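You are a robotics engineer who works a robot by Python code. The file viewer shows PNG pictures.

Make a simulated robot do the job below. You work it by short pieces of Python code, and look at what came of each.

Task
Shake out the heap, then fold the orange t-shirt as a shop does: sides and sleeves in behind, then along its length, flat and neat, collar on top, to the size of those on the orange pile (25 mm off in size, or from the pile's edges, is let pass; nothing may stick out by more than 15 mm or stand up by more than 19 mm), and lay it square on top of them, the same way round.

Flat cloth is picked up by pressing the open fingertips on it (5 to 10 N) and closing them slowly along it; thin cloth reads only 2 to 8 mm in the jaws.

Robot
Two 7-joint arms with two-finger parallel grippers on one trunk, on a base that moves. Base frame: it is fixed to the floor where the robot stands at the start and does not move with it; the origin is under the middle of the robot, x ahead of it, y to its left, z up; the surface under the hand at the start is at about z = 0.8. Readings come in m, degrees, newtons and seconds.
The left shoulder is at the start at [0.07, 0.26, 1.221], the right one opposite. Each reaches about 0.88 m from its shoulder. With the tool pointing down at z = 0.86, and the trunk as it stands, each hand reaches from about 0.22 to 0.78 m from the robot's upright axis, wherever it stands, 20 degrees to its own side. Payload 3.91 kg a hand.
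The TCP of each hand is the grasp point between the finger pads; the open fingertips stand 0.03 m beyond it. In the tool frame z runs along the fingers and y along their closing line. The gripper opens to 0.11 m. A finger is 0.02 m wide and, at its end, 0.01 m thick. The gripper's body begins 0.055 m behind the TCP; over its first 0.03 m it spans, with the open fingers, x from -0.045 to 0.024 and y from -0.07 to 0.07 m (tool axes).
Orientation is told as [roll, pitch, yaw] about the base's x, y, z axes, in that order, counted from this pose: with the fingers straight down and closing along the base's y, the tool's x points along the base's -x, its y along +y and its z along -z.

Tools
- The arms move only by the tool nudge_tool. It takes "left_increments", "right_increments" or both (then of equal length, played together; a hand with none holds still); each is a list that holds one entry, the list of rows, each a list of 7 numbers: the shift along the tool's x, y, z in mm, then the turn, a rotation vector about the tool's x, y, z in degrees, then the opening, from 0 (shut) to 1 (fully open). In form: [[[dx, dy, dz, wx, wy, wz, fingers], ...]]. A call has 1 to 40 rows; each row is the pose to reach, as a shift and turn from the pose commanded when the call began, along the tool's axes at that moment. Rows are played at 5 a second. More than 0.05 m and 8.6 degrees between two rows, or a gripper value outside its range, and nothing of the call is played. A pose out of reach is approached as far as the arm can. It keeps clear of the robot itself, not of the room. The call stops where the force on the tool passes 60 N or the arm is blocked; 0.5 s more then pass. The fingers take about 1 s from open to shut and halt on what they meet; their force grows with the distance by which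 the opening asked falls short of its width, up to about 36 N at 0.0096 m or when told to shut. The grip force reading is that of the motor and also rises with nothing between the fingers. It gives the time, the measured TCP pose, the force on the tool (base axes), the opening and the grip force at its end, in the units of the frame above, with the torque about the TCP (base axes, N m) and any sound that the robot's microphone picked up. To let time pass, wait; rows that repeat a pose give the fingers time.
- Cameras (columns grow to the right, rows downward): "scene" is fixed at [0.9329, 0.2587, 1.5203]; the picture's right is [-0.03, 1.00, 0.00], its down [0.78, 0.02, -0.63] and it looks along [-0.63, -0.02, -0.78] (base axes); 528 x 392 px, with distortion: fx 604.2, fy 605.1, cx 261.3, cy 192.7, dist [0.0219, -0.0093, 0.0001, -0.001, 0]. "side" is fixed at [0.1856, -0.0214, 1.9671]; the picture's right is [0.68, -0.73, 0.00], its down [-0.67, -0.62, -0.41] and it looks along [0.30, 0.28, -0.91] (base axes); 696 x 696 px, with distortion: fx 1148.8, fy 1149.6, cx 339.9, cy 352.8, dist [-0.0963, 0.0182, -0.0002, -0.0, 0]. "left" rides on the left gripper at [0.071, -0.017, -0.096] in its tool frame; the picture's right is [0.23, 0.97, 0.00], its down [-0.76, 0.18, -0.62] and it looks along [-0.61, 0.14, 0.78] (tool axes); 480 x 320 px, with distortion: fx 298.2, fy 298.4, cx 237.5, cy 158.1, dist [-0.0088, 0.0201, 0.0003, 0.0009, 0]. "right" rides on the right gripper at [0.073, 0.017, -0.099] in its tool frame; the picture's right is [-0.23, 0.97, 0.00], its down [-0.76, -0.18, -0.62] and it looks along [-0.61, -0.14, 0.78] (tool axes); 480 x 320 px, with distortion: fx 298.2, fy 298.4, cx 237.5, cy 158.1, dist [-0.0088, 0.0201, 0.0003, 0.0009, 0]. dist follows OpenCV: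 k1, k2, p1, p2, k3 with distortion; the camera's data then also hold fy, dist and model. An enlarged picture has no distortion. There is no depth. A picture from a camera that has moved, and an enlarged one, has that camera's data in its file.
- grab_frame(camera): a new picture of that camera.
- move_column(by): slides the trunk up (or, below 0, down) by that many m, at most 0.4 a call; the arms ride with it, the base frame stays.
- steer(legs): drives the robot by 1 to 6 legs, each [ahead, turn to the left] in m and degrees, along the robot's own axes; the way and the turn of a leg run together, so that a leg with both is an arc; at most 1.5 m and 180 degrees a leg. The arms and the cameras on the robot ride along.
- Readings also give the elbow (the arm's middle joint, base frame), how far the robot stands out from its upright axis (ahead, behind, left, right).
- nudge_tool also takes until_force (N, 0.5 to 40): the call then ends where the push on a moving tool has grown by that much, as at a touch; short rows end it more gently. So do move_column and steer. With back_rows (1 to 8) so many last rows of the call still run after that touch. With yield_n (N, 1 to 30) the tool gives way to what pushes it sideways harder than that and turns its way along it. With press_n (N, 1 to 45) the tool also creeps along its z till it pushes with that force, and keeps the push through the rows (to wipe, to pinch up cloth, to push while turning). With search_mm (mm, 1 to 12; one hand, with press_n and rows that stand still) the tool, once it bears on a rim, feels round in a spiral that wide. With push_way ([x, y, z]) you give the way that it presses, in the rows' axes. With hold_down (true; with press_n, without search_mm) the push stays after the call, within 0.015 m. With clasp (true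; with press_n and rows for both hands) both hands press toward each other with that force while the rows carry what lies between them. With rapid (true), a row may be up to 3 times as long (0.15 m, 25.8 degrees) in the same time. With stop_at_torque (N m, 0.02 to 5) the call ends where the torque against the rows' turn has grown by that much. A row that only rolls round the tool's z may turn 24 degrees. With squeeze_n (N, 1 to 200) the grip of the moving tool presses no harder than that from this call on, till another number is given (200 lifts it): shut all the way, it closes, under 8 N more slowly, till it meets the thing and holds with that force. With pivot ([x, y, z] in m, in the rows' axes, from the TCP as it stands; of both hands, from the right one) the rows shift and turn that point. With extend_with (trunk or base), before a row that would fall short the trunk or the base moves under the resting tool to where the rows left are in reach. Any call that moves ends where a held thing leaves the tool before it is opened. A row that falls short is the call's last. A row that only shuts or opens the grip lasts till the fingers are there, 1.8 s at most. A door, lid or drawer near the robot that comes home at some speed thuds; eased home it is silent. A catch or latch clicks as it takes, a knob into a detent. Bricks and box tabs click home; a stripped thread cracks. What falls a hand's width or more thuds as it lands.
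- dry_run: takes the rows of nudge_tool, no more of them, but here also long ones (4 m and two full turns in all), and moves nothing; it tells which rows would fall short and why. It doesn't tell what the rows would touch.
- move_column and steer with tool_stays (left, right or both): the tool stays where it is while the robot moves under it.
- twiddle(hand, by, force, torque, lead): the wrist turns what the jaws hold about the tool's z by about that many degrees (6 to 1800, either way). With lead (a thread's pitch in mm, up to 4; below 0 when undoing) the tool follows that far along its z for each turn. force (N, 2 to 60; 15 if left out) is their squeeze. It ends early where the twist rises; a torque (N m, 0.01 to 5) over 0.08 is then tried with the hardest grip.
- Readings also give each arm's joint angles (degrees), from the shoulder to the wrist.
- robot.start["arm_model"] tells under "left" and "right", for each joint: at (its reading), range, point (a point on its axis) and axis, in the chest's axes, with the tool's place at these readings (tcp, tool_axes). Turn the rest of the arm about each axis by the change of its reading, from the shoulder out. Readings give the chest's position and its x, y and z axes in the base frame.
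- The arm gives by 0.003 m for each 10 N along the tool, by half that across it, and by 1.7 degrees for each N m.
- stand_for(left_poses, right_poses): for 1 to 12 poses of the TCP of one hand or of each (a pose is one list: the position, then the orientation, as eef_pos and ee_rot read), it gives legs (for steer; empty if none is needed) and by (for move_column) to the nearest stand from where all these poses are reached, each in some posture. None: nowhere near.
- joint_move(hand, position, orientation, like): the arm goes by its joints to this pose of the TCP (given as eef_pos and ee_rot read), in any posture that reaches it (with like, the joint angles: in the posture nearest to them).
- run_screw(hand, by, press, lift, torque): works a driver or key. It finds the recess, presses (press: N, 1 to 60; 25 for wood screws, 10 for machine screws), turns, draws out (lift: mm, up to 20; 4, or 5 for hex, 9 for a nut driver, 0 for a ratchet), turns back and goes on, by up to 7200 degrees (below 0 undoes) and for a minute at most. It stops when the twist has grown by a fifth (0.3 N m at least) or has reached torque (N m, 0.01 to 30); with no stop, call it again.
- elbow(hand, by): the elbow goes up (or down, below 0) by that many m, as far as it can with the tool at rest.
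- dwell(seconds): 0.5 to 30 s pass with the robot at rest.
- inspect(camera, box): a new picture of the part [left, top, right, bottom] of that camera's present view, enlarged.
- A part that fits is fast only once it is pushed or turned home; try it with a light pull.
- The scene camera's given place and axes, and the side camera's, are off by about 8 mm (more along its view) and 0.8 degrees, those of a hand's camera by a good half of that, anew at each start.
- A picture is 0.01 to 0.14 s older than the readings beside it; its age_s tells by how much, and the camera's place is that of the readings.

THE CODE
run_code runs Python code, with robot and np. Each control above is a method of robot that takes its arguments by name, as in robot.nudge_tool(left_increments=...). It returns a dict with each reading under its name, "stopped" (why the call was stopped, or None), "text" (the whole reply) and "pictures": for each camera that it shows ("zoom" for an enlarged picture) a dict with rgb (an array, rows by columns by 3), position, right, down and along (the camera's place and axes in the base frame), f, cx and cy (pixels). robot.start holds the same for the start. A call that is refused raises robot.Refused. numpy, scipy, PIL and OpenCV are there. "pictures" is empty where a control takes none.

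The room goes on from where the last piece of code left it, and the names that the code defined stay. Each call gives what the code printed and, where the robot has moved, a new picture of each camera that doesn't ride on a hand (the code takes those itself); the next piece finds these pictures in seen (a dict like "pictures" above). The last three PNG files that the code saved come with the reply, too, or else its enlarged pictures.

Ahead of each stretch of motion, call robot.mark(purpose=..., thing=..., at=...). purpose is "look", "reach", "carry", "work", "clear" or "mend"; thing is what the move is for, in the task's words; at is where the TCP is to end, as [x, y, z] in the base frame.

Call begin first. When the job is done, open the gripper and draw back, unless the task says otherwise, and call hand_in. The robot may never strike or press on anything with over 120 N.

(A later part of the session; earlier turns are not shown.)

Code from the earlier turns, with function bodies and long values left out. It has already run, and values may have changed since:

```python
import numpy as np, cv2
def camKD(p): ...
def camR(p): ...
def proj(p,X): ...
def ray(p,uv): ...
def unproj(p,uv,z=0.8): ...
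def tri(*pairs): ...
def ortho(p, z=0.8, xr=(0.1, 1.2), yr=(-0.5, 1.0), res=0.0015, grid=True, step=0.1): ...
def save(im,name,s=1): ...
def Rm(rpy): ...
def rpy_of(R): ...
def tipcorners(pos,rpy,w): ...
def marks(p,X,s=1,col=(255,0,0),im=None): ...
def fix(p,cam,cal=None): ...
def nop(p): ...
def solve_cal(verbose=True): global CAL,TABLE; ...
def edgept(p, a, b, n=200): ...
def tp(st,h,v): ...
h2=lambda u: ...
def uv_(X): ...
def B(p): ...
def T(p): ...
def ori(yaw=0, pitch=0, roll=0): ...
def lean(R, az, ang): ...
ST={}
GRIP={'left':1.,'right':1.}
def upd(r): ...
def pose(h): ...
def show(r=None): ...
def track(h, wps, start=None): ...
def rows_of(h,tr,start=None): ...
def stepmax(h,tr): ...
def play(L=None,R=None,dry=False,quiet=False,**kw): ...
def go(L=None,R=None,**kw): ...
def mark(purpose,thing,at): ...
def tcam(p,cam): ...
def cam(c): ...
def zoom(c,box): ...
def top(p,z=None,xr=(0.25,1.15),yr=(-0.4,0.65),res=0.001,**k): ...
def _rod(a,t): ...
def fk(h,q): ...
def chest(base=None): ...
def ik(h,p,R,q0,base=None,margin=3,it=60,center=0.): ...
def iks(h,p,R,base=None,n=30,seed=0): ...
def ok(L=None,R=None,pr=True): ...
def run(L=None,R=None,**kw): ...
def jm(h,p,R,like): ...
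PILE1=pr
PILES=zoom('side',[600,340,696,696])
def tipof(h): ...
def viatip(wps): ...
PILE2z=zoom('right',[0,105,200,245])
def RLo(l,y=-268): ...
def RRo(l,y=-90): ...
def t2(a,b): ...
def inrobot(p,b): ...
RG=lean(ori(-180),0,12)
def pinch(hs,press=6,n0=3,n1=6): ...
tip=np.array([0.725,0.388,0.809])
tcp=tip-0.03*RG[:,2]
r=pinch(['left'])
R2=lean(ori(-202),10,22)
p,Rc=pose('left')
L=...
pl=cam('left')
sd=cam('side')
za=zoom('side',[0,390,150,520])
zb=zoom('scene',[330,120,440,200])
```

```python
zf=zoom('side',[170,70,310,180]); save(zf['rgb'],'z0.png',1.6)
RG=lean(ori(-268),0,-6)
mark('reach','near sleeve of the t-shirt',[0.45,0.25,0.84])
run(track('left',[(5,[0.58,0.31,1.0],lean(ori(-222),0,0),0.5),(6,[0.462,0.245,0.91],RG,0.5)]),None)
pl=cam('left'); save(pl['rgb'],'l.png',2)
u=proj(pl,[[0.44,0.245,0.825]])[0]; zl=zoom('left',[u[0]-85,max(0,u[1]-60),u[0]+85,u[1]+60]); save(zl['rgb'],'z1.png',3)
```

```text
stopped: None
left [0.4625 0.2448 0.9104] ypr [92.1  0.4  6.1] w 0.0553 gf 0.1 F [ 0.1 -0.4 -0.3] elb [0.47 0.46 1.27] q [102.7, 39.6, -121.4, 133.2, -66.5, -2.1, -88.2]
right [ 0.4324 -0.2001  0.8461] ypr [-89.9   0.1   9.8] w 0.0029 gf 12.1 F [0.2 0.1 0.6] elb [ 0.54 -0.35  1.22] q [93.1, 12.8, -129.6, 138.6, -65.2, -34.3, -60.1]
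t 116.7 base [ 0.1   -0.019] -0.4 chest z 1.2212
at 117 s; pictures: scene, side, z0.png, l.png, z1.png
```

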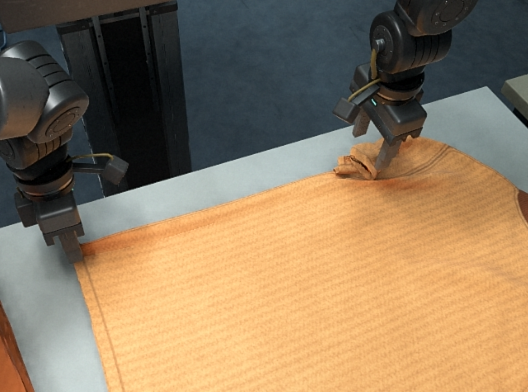

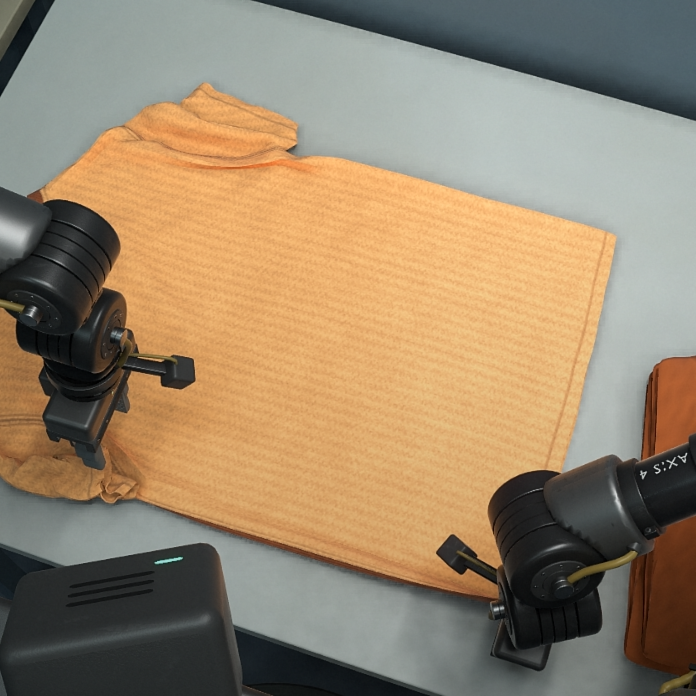

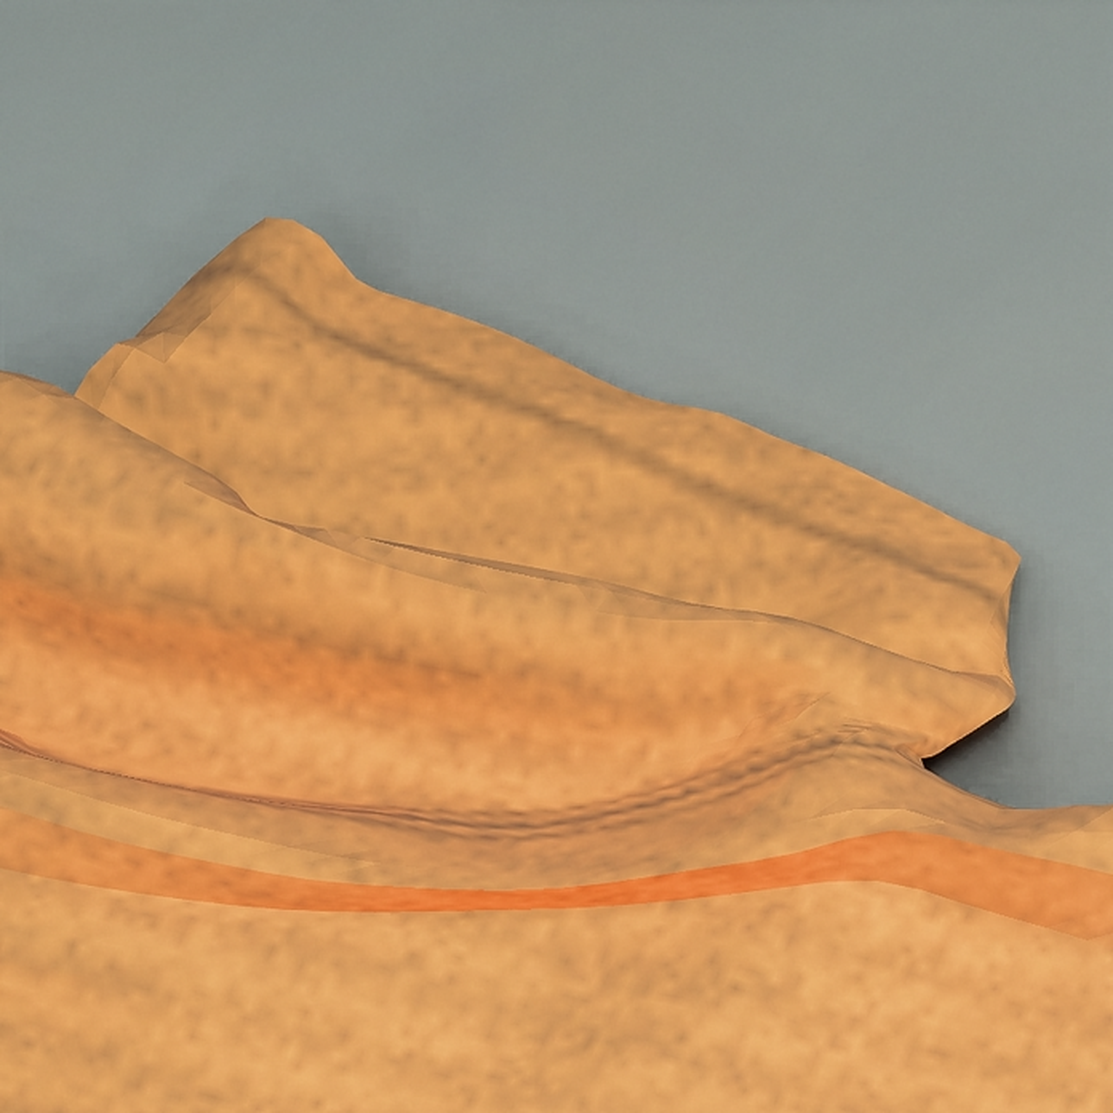

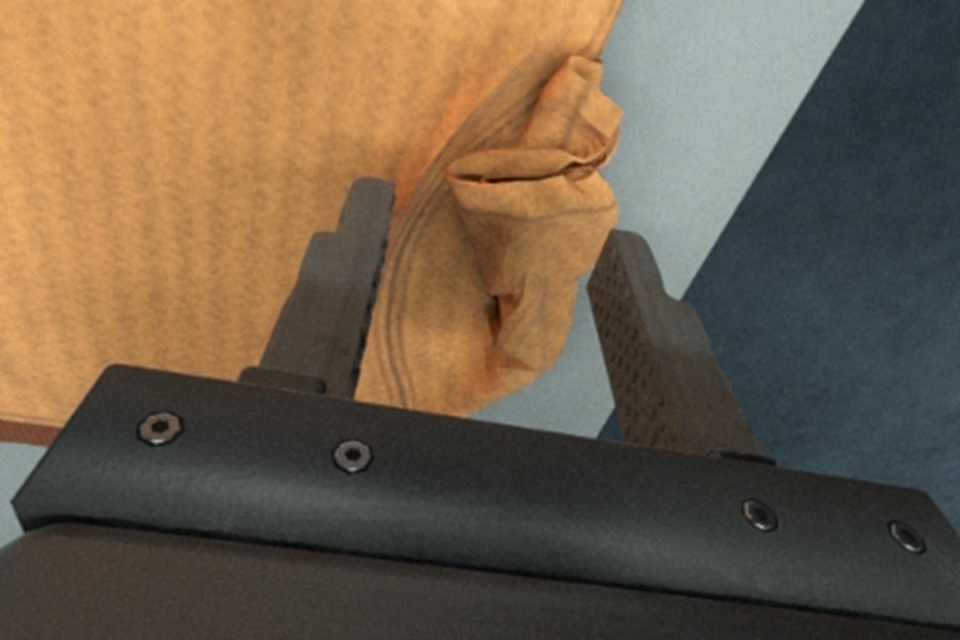

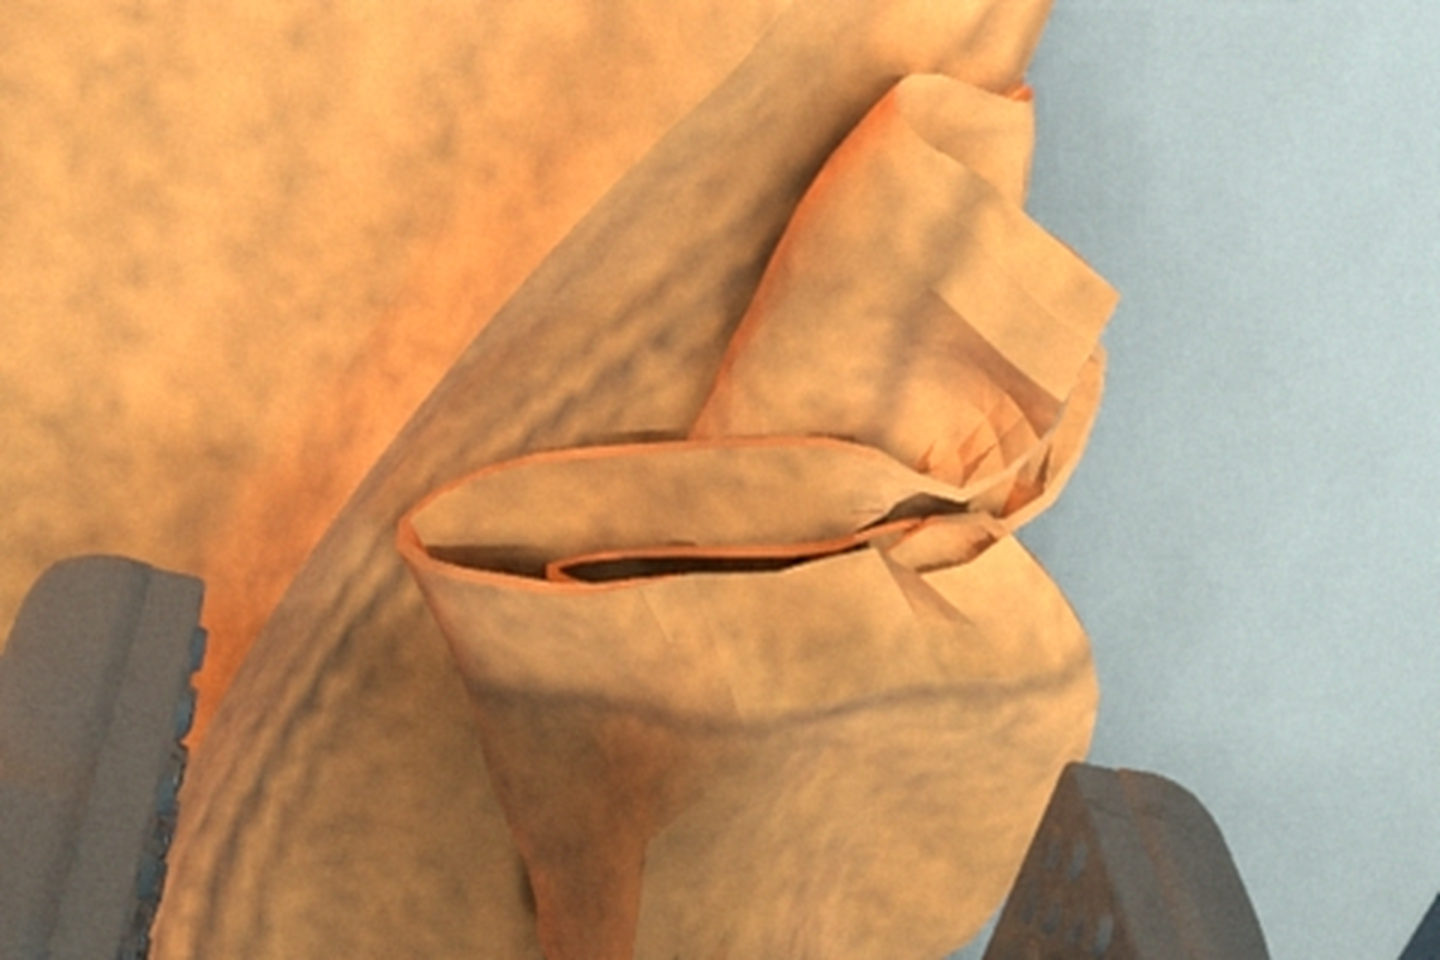

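```python
def t3(a=None,b=None,c=None):
    o=[(z,np.array(u)/s) for z,u,s in((za,a,1.8),(zb,b,2.4),(zl,c,3)) if u is not None]
    X,e=tri(*o); return X.round(4),np.round(np.array(e)*1000,1)
for n,a,b,c in [('tip',[888,555],[503,705],[400,535]),('up kink',[872,810],[305,385],[875,548]),('end',[858,912],[235,412],[1005,535]),('end2',[858,912],None,[1005,535]),('end3',None,[235,412],[1005,535]),
 ('notch',[838,865],[292,455],[925,572]),('inner tip',None,[457,615],[548,572]),('low kink',[880,900],[245,460],[965,495]),('cuff',[1015,952],[90,440],[1120,297]),('near',[925,1018],None,[1100,350]),('low corner',[1143,852],[95,612],[905,78]),('end low',[1135,975],[45,575],[1030,92]),
 ('line near',[745,985],None,[1090,670]),('line top',[770,790],[370,400],[740,730])]:
    print(n,t3(a,b,c))
zl2=zoom('left',[255,55,325,115]); save(zl2['rgb'],'z1.png',3)
zl3=zoom('left',[215,95,325,215]); save(zl3['rgb'],'z2.png',3)
```

```text
tip (array([0.4646, 0.2619, 0.8114]), array([1.6, 1.1, 1.3]))
up kink (array([0.4278, 0.2435, 0.8404]), array([1.5, 3.4, 3.5]))
end (array([0.4161, 0.2427, 0.8283]), array([0.3, 0.5, 0.6]))
end2 (array([0.416 , 0.2423, 0.8295]), array([0.3, 0.3]))
end3 (array([0.4141, 0.2441, 0.825 ]), array([0.3, 0.3]))
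notch (array([0.4215, 0.249 , 0.824 ]), array([0.7, 1.6, 2.1]))
inner tip (array([0.4493, 0.2622, 0.8121]), array([0.2, 0.2]))
low kink (array([0.4195, 0.2425, 0.8227]), array([0.4, 1.3, 1.6]))
cuff (array([0.4165, 0.2202, 0.8321]), array([1. , 0.6, 0.5]))
near (array([0.4086, 0.231 , 0.8165]), array([1.8, 1.8]))
low corner (array([0.4361, 0.2121, 0.8211]), array([1.8, 0.8, 1.5]))
end low (array([0.423 , 0.211 , 0.8142]), array([0.5, 0.7, 0.4]))
line near (array([0.403 , 0.2526, 0.8291]), array([0.2, 0.2]))
line top (array([0.4288, 0.2597, 0.8333]), array([2.6, 3.6, 5.9]))
at 117 s; pictures: z1.png, z2.png
```

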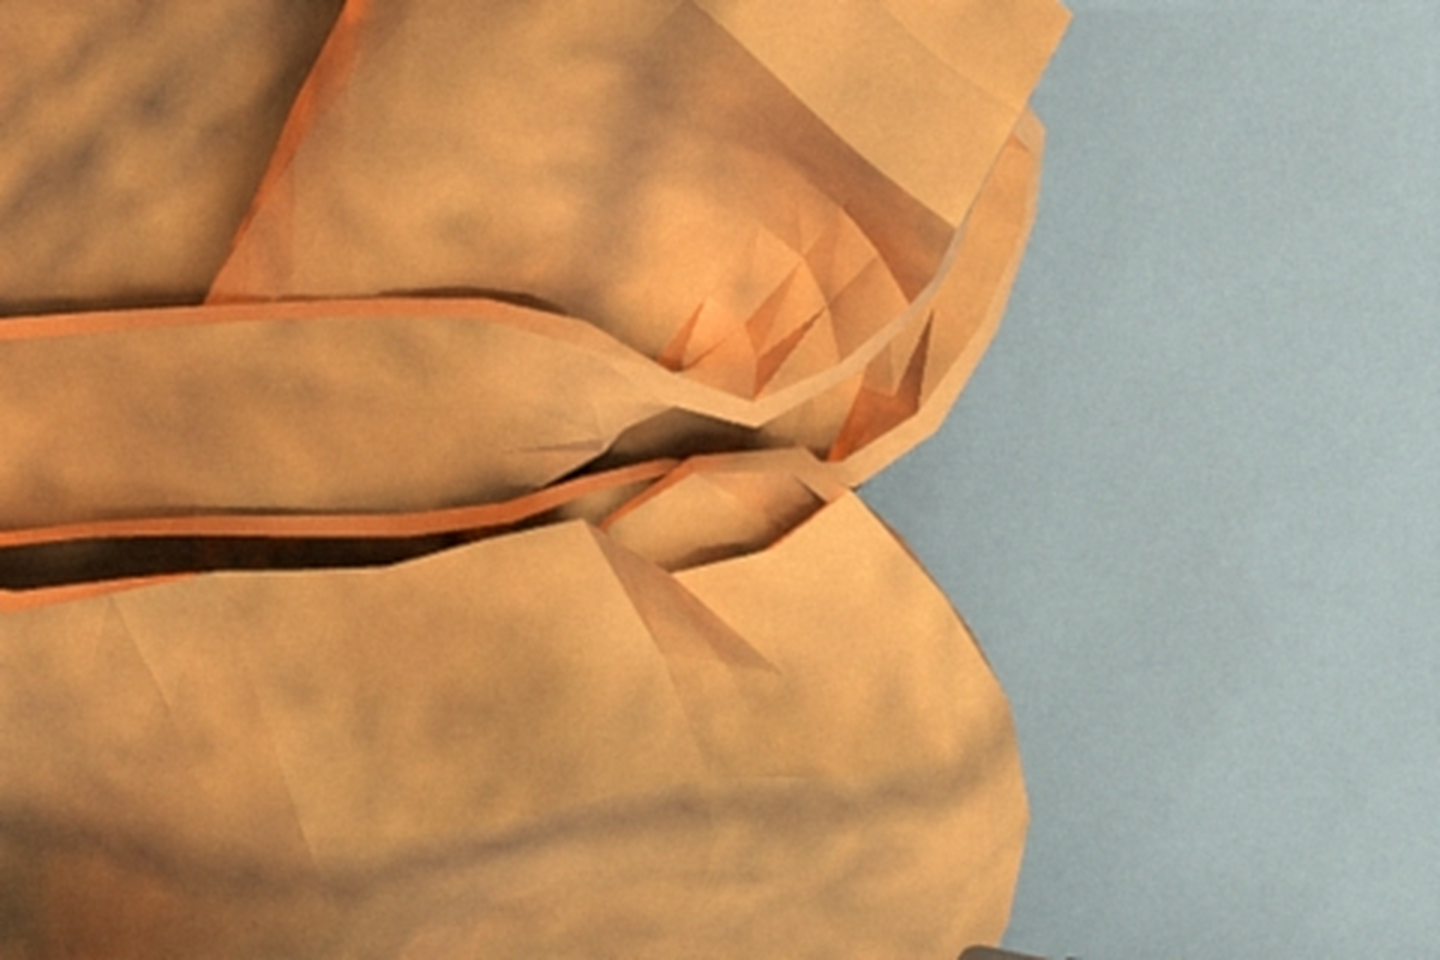

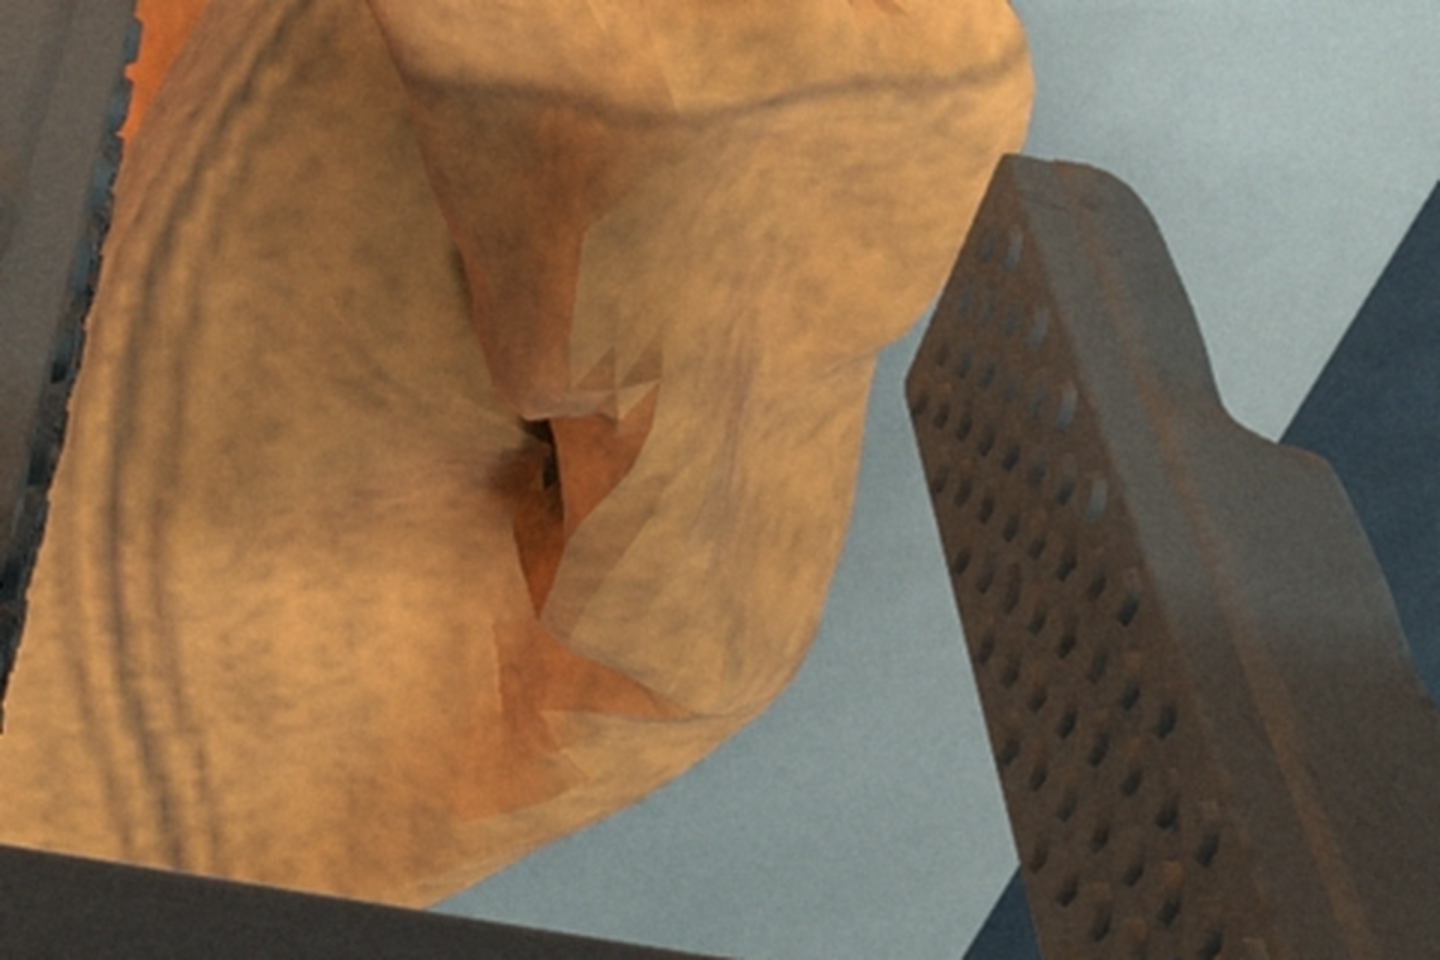

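```python
# pile height by photo-consistency between the stored views
views=[PILE1,PILE2z]
best=[]
for z in np.arange(0.81,0.87,0.002):
    a=ortho(views[0],z,(0.49,0.64),(-0.52,-0.33),0.001,grid=False)[...,2].astype(float); b=ortho(views[1],z,(0.49,0.64),(-0.52,-0.33),0.001,grid=False)[...,2].astype(float)
    sh,resp=cv2.phaseCorrelate(a,b); best.append((round(z,3),round(np.corrcoef(a.ravel(),b.ravel())[0,1],2),np.round(sh,1).tolist()))
print(best)
kw=dict(xr=(0.38,0.84),yr=(-0.66,-0.22),res=0.0006,step=0.05)
save(np.hstack([top(PILE1,z=0.836,**kw),top(PILE2z,z=0.836,**kw)]),'o.png')
save(top(PILES,z=0.836,**kw),'o2.png')
```

```text
[(np.float64(0.81), np.float64(0.67), [0.4, -0.6]), (np.float64(0.812), np.float64(0.69), [0.0, -1.8]), (np.float64(0.814), np.float64(0.71), [-0.1, -0.8]), (np.float64(0.816), np.float64(0.73), [1.2, -1.1]), (np.float64(0.818), np.float64(0.75), [0.6, -1.4]), (np.float64(0.82), np.float64(0.77), [0.8, -1.1]), (np.float64(0.822), np.float64(0.79), [0.8, -1.2]), (np.float64(0.824), np.float64(0.81), [-0.9, -1.5]), (np.float64(0.826), np.float64(0.83), [-1.7, -1.1]), (np.float64(0.828), np.float64(0.85), [-2.4, -1.9]), (np.float64(0.83), np.float64(0.87), [-2.1, -2.0]), (np.float64(0.832), np.float64(0.89), [-2.5, -2.6]), (np.float64(0.834), np.float64(0.9), [-1.7, -2.2]), (np.float64(0.836), np.float64(0.92), [-1.5, -2.0]), (np.float64(0.838), np.float64(0.93), [-1.4, -1.9]), (np.float64(0.84), np.float64(0.94), [-1.2, -1.8]), (np.float64(0.842), np.float64(0.96), [-1.1, -1.5]), (np.float64(0.844), np.float64(0.97), [-1.0, -1.3]), (np.float64(0.846), np.float64(0.97), [-0.9, -1.1]), (np.float64(0.848), np.float64(0.98), [-0.7, -0.9]), (np.float64(0.85), np.float64(0.98), [-0.5, -0.6]), (np.float64(0.852), np.float64(0.99), [-0.3, -0.3]), (np.float64(0.854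), np.float64(0.98), [-0.1, -0.1]), (np.float64(0.856), np.float64(0.98), [0.0, 0.2]), (np.float64(0.858), np.float64(0.98), [0.2, 0.5]), (np.float64(0.86), np.float64(0.97), [0.4, 0.8]), (np.float64(0.862), np.float64(0.96), [0.5, 1.0]), (np.float64(0.864), np.float64(0.94), [0.7, 1.2]), (np.float64(0.866), np.float64(0.93), [0.8, 1.3]), (np.float64(0.868), np.float64(0.91), [0.9, 1.5])]
at 117 s; pictures: o.png, o2.png
```

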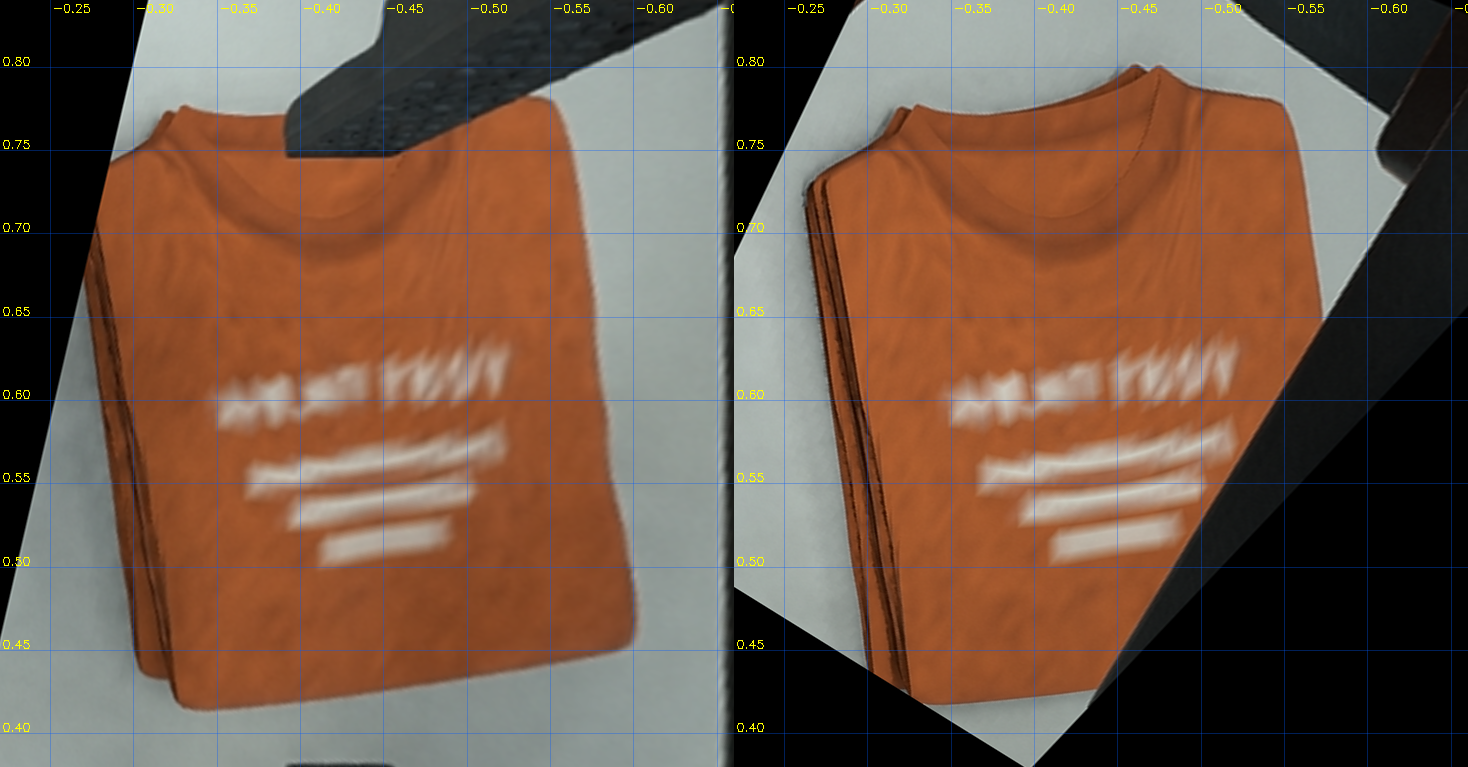

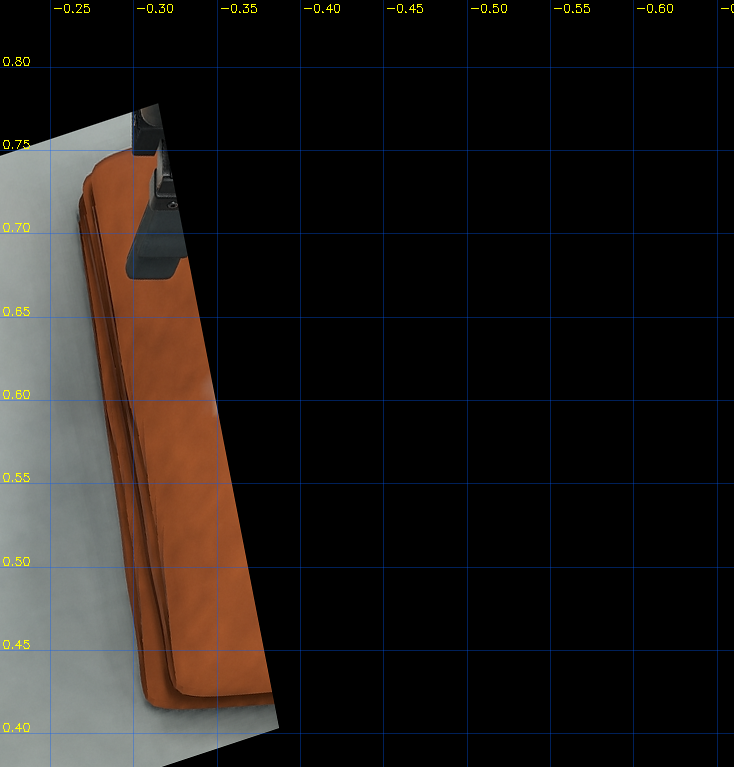

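```python
RG=lean(ori(-90),0,-8)
tip=np.array([0.418,0.263,0.8245]); tcp=tip-0.03*RG[:,2]
p,Rc=pose('left')
L=track('left',[(11,[0.445,0.255,0.90],lean(ori(-179),0,-7),0.46),(11,tcp-0.035*RG[:,2],RG,0.42),(3,tcp,RG,0.42)])
mark('reach','near sleeve of the t-shirt',tcp)
run(L,None)
pl=cam('left'); save(pl['rgb'],'l0.png',2)
```

```text
stopped: None
left [0.4226 0.2631 0.8543] ypr [-90.1  -0.   -8. ] w 0.0463 gf 0.1 F [-0.  -0.3 -0.5] elb [0.47 0.47 1.22] q [93.1, 42.8, -123.3, 134.2, -65.5, -11.4, 86.9]
right [ 0.4325 -0.2     0.8463] ypr [-89.9   0.1   9.8] w 0.0029 gf 11.3 F [ 0.1 -0.2  0.6] elb [ 0.54 -0.35  1.22] q [93.4, 12.7, -129.5, 138.9, -65.2, -34.1, -59.9]
t 122.2 base [ 0.1   -0.019] -0.4 chest z 1.2195
at 122 s; pictures: scene, side, l0.png
```

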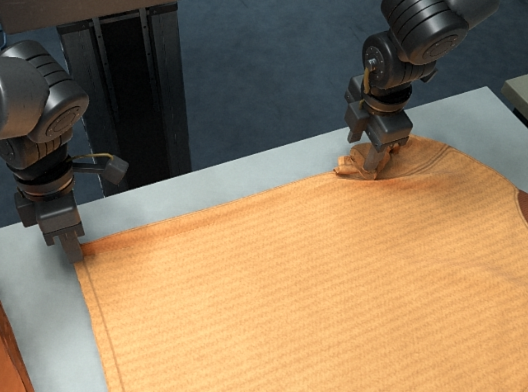

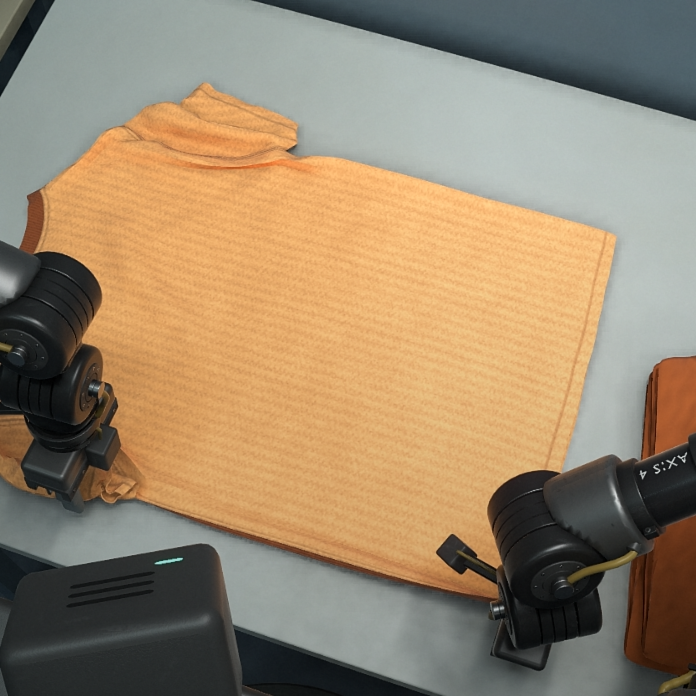

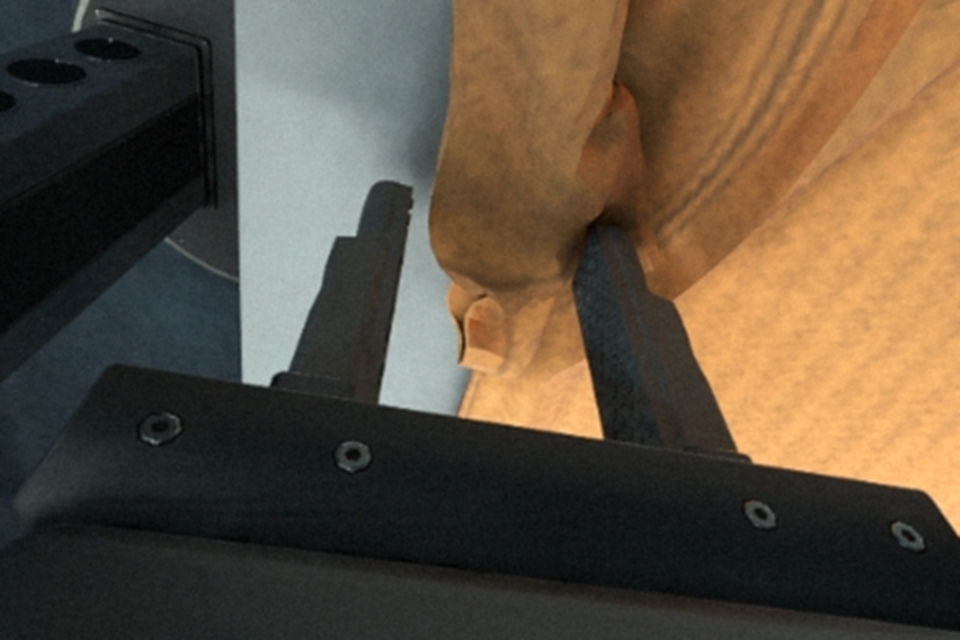

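```python
run(track('left',[(4,tcp-[0,0,0.003],RG,0),(2,None,None,0)]),None)
pl=cam('left'); save(pl['rgb'],'l0.png',2)
if ST['left_grip_width']>0.0015:
    mark('work','straighten the near sleeve',[0.375,0.315,0.94])
    run(track('left',viatip([(5,[0.405,0.28,0.87],lean(ori(-125),0,-18),0),(8,[0.365,0.315,0.915],lean(ori(-185),0,-32),0)])),None)
    pl=cam('left'); save(pl['rgb'],'l.png',2)
    zb=zoom('scene',[310,50,470,200]); save(zb['rgb'],'z2.png',2.4)
```

```text
stopped: None
left [0.4219 0.2628 0.8515] ypr [-90.2  -0.   -8.1] w 0.0043 gf 12.3 F [ 0.1 -0.4  0. ] elb [0.47 0.47 1.22] q [92.6, 42.7, -123.3, 133.9, -65.4, -11.8, 86.6]
right [ 0.4324 -0.2001  0.8461] ypr [-89.9   0.1   9.8] w 0.0029 gf 11.6 F [0.5 0.1 0.7] elb [ 0.54 -0.35  1.22] q [93.4, 12.7, -129.5, 138.8, -65.2, -34.1, -59.9]
t 129.0 base [ 0.1   -0.019] -0.4 chest z 1.2195
stopped: None
left [0.3783 0.3147 0.9356] ypr [174.3  31.8   3.3] w 0.0041 gf 10.5 F [ 0.4 -0.8 -1.2] elb [0.43 0.51 1.27] q [104.0, 51.0, -123.4, 131.9, -74.3, 23.2, -18.5]
right [ 0.4325 -0.2003  0.846 ] ypr [-89.9   0.1   9.7] w 0.0029 gf 11.7 F [0.3 0.2 0.7] elb [ 0.54 -0.35  1.22] q [93.2, 12.8, -129.5, 138.7, -65.2, -34.2, -60.0]
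t 132.0 base [ 0.1   -0.019] -0.4 chest z 1.2203
at 132 s; pictures: scene, side, l0.png, l.png, z2.png
```

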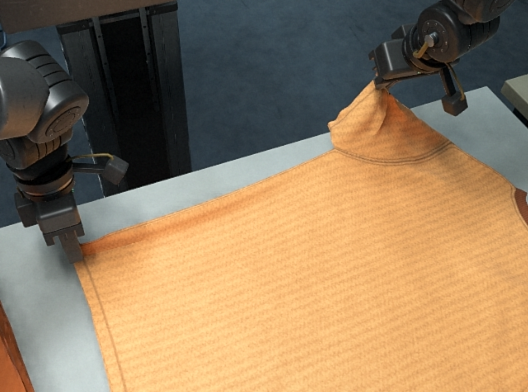

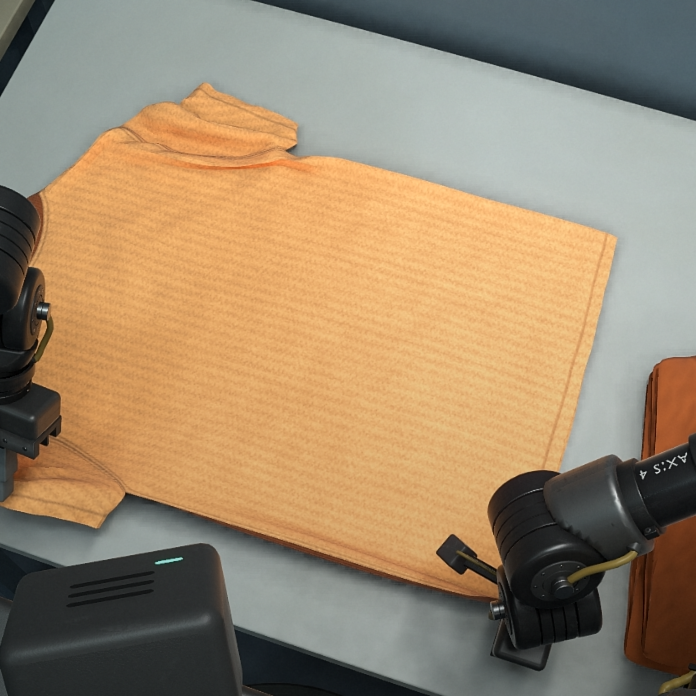

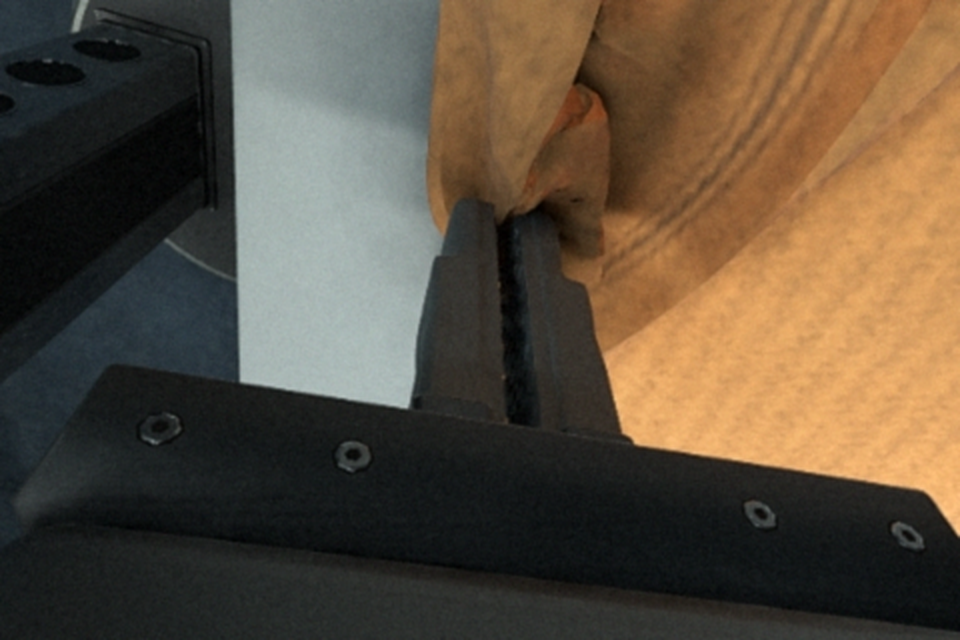

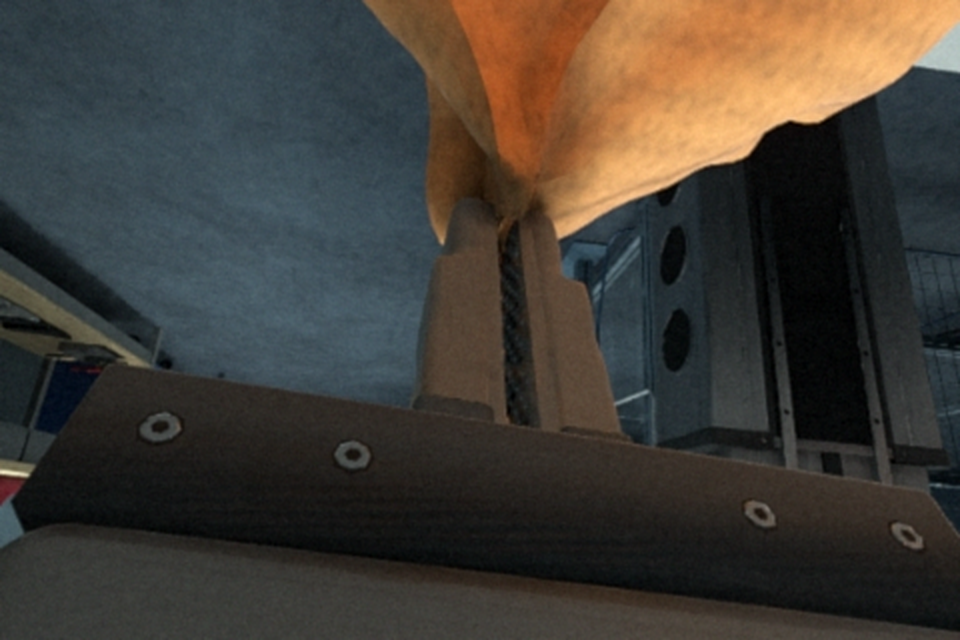

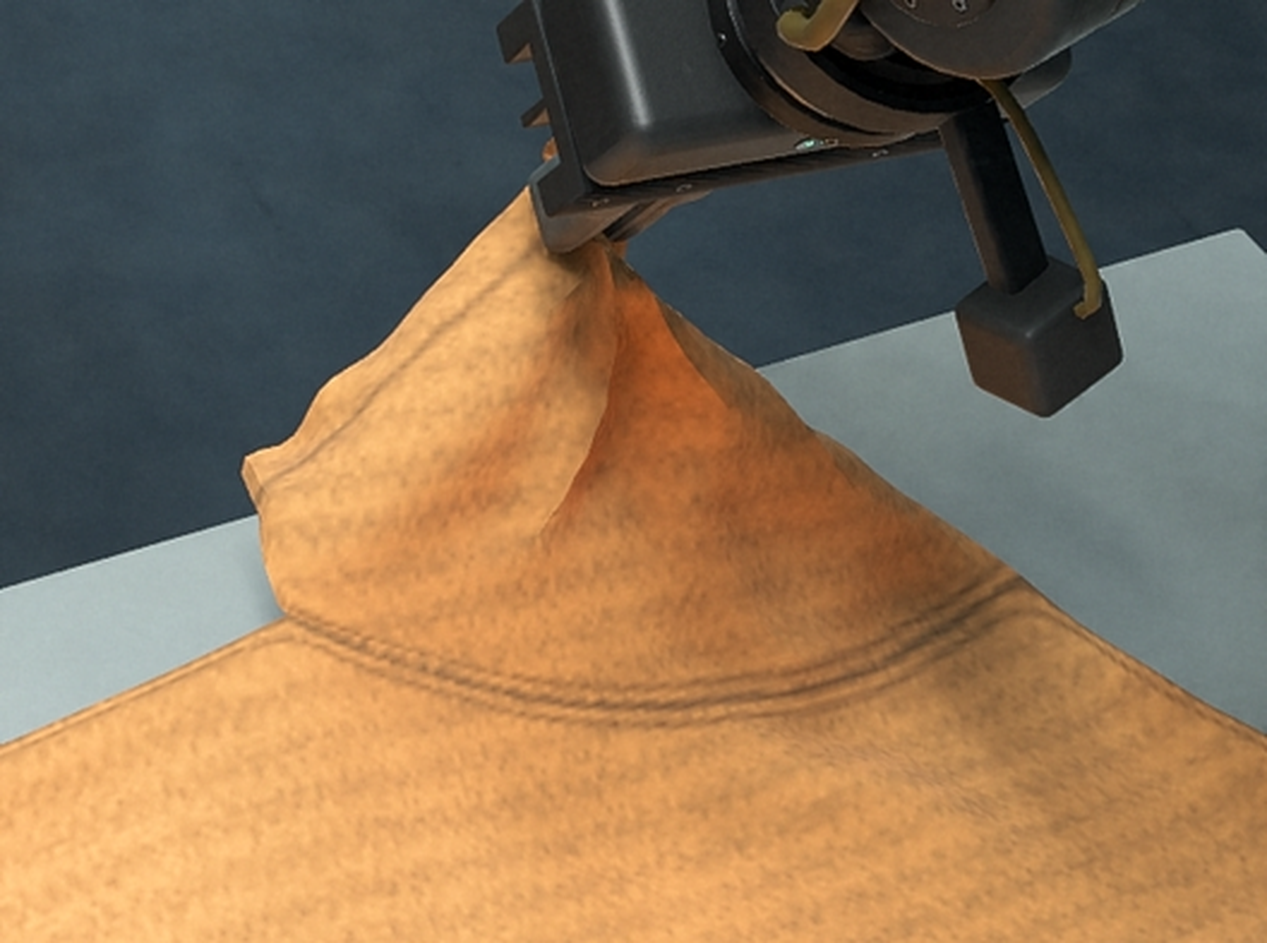

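```python
sd=cam('side'); sc=cam('scene')
G=tipof('left'); print('grip',G,tipof('right'))
A,e=tri((sd,[125.5,492]),(zb,np.array([285,615])/2.4)); print('armpit',A,e,np.linalg.norm(A-G))
C,e=tri((sd,[99,527]),(zb,np.array([245,460])/2.4)); print('low corner',C,e,np.linalg.norm(C-G),np.linalg.norm(C-A))
for z in(0.805,0.815,0.825,0.835):
    Sp=unproj(zb,np.array([1022,578])/2.4,z)[0]; print(z,Sp.round(3),np.linalg.norm(Sp-G).round(3),np.linalg.norm(Sp-A).round(3))
save(top(sd),'o.png'); save(top(sc,xr=(0.3,0.8),yr=(-0.3,0.55)),'o2.png')
```

```text
grip [0.36246789 0.31452973 0.9101455 ] [ 0.43755523 -0.2003187   0.81642894]
armpit [0.41577568 0.21162931 0.85549896] [0.0003929565213108192, 0.00039295652131078287] 0.1281267384907135
low corner [0.37197962 0.22089333 0.86480561] [0.0001647847470614906, 0.00016478474706164991] 0.10446987364025066 0.04572232054891748
0.805 [0.436 0.429 0.805] 0.172 0.224
0.815 [0.443 0.421 0.815] 0.164 0.215
0.825 [0.45  0.413 0.825] 0.157 0.206
0.835 [0.457 0.405 0.835] 0.151 0.198
at 132 s; pictures: o.png, o2.png
```

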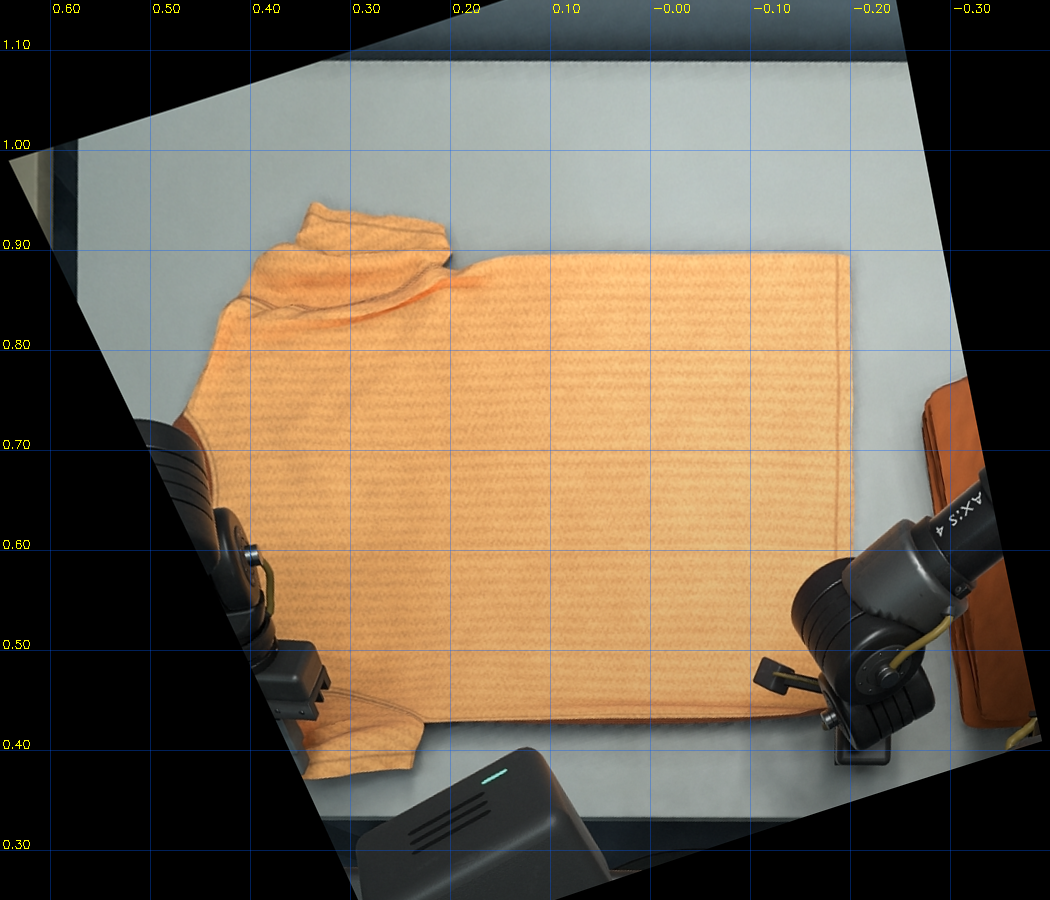

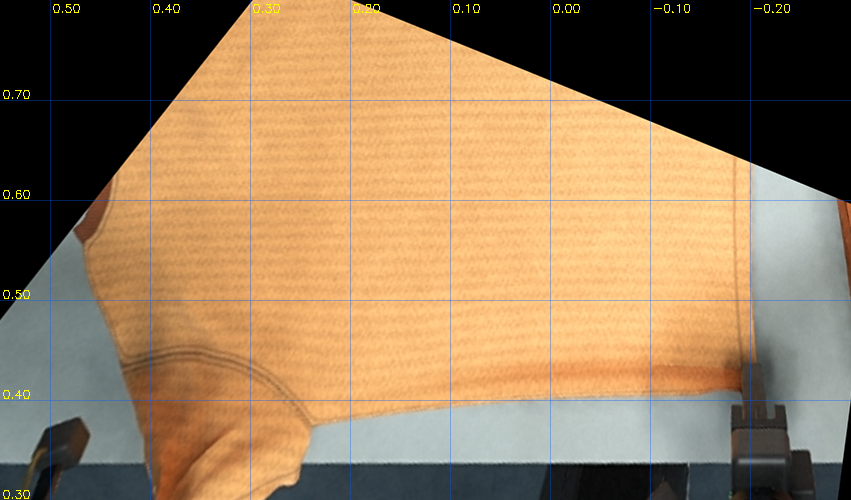

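```python
UC=0.5145
def arc(uc,R,ang,k): 
    a=np.radians(ang); return uc-R*k*np.cos(a), 0.806+R*k*np.sin(a)
Lw=[];Rw=[]
for n,ang,k,ln,angR in[(4,62,0.97,-36,50),(4,92,0.92,-36,90),(4,125,0.88,-28,128),(4,158,0.92,-20,158)]:
    u,z=arc(UC,0.187,ang,k); Lw.append((n,[u,0.312,z],lean(ori(-183),0,ln),0))
    u,z=arc(UC,0.076,angR,max(k,.92)); Rw.append((n,[u,-0.199,z],RRo(6),0))
Lw.append((4,[0.690,0.311,0.822],lean(ori(-183),0,-14),0)); Rw.append((4,[0.584,-0.198,0.818],RRo(6),0))
L=track('left',viatip(Lw)); R=track('right',viatip(Rw)); print(stepmax('left',L),stepmax('right',R))
mark('work','fold the near side and sleeve in',[0.695,0.311,0.85])
run(L,R)
sd=cam('side'); sc=cam('scene'); pl=cam('left'); pr=cam('right')
save(top(sd),'o.png'); save(top(sc,xr=(0.3,0.8),yr=(-0.3,0.55)),'o2.png'); save(np.hstack([pl['rgb'],pr['rgb']]),'r.png',2)
```

```text
(np.float64(0.0262), np.float64(2.0)) (np.float64(0.0149), np.float64(0.93))
stopped: None
left [0.6959 0.3114 0.8467] ypr [176.9  13.8   0.7] w 0.004 gf 10.6 F [-0.2 -0.9  1.1] elb [0.54 0.34 1.21] q [91.3, 19.3, -132.7, 52.7, -67.2, 33.8, -57.6]
right [ 0.581  -0.1985  0.8434] ypr [-90.   -0.2   6. ] w 0.0029 gf 11.6 F [0.5 0.1 1.8] elb [ 0.53 -0.39  1.24] q [95.7, 20.2, -125.1, 108.0, -55.9, -10.5, -95.8]
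t 137.2 base [ 0.1   -0.019] -0.4 chest z 1.2209
at 138 s; pictures: scene, side, o.png, o2.png, r.png
```

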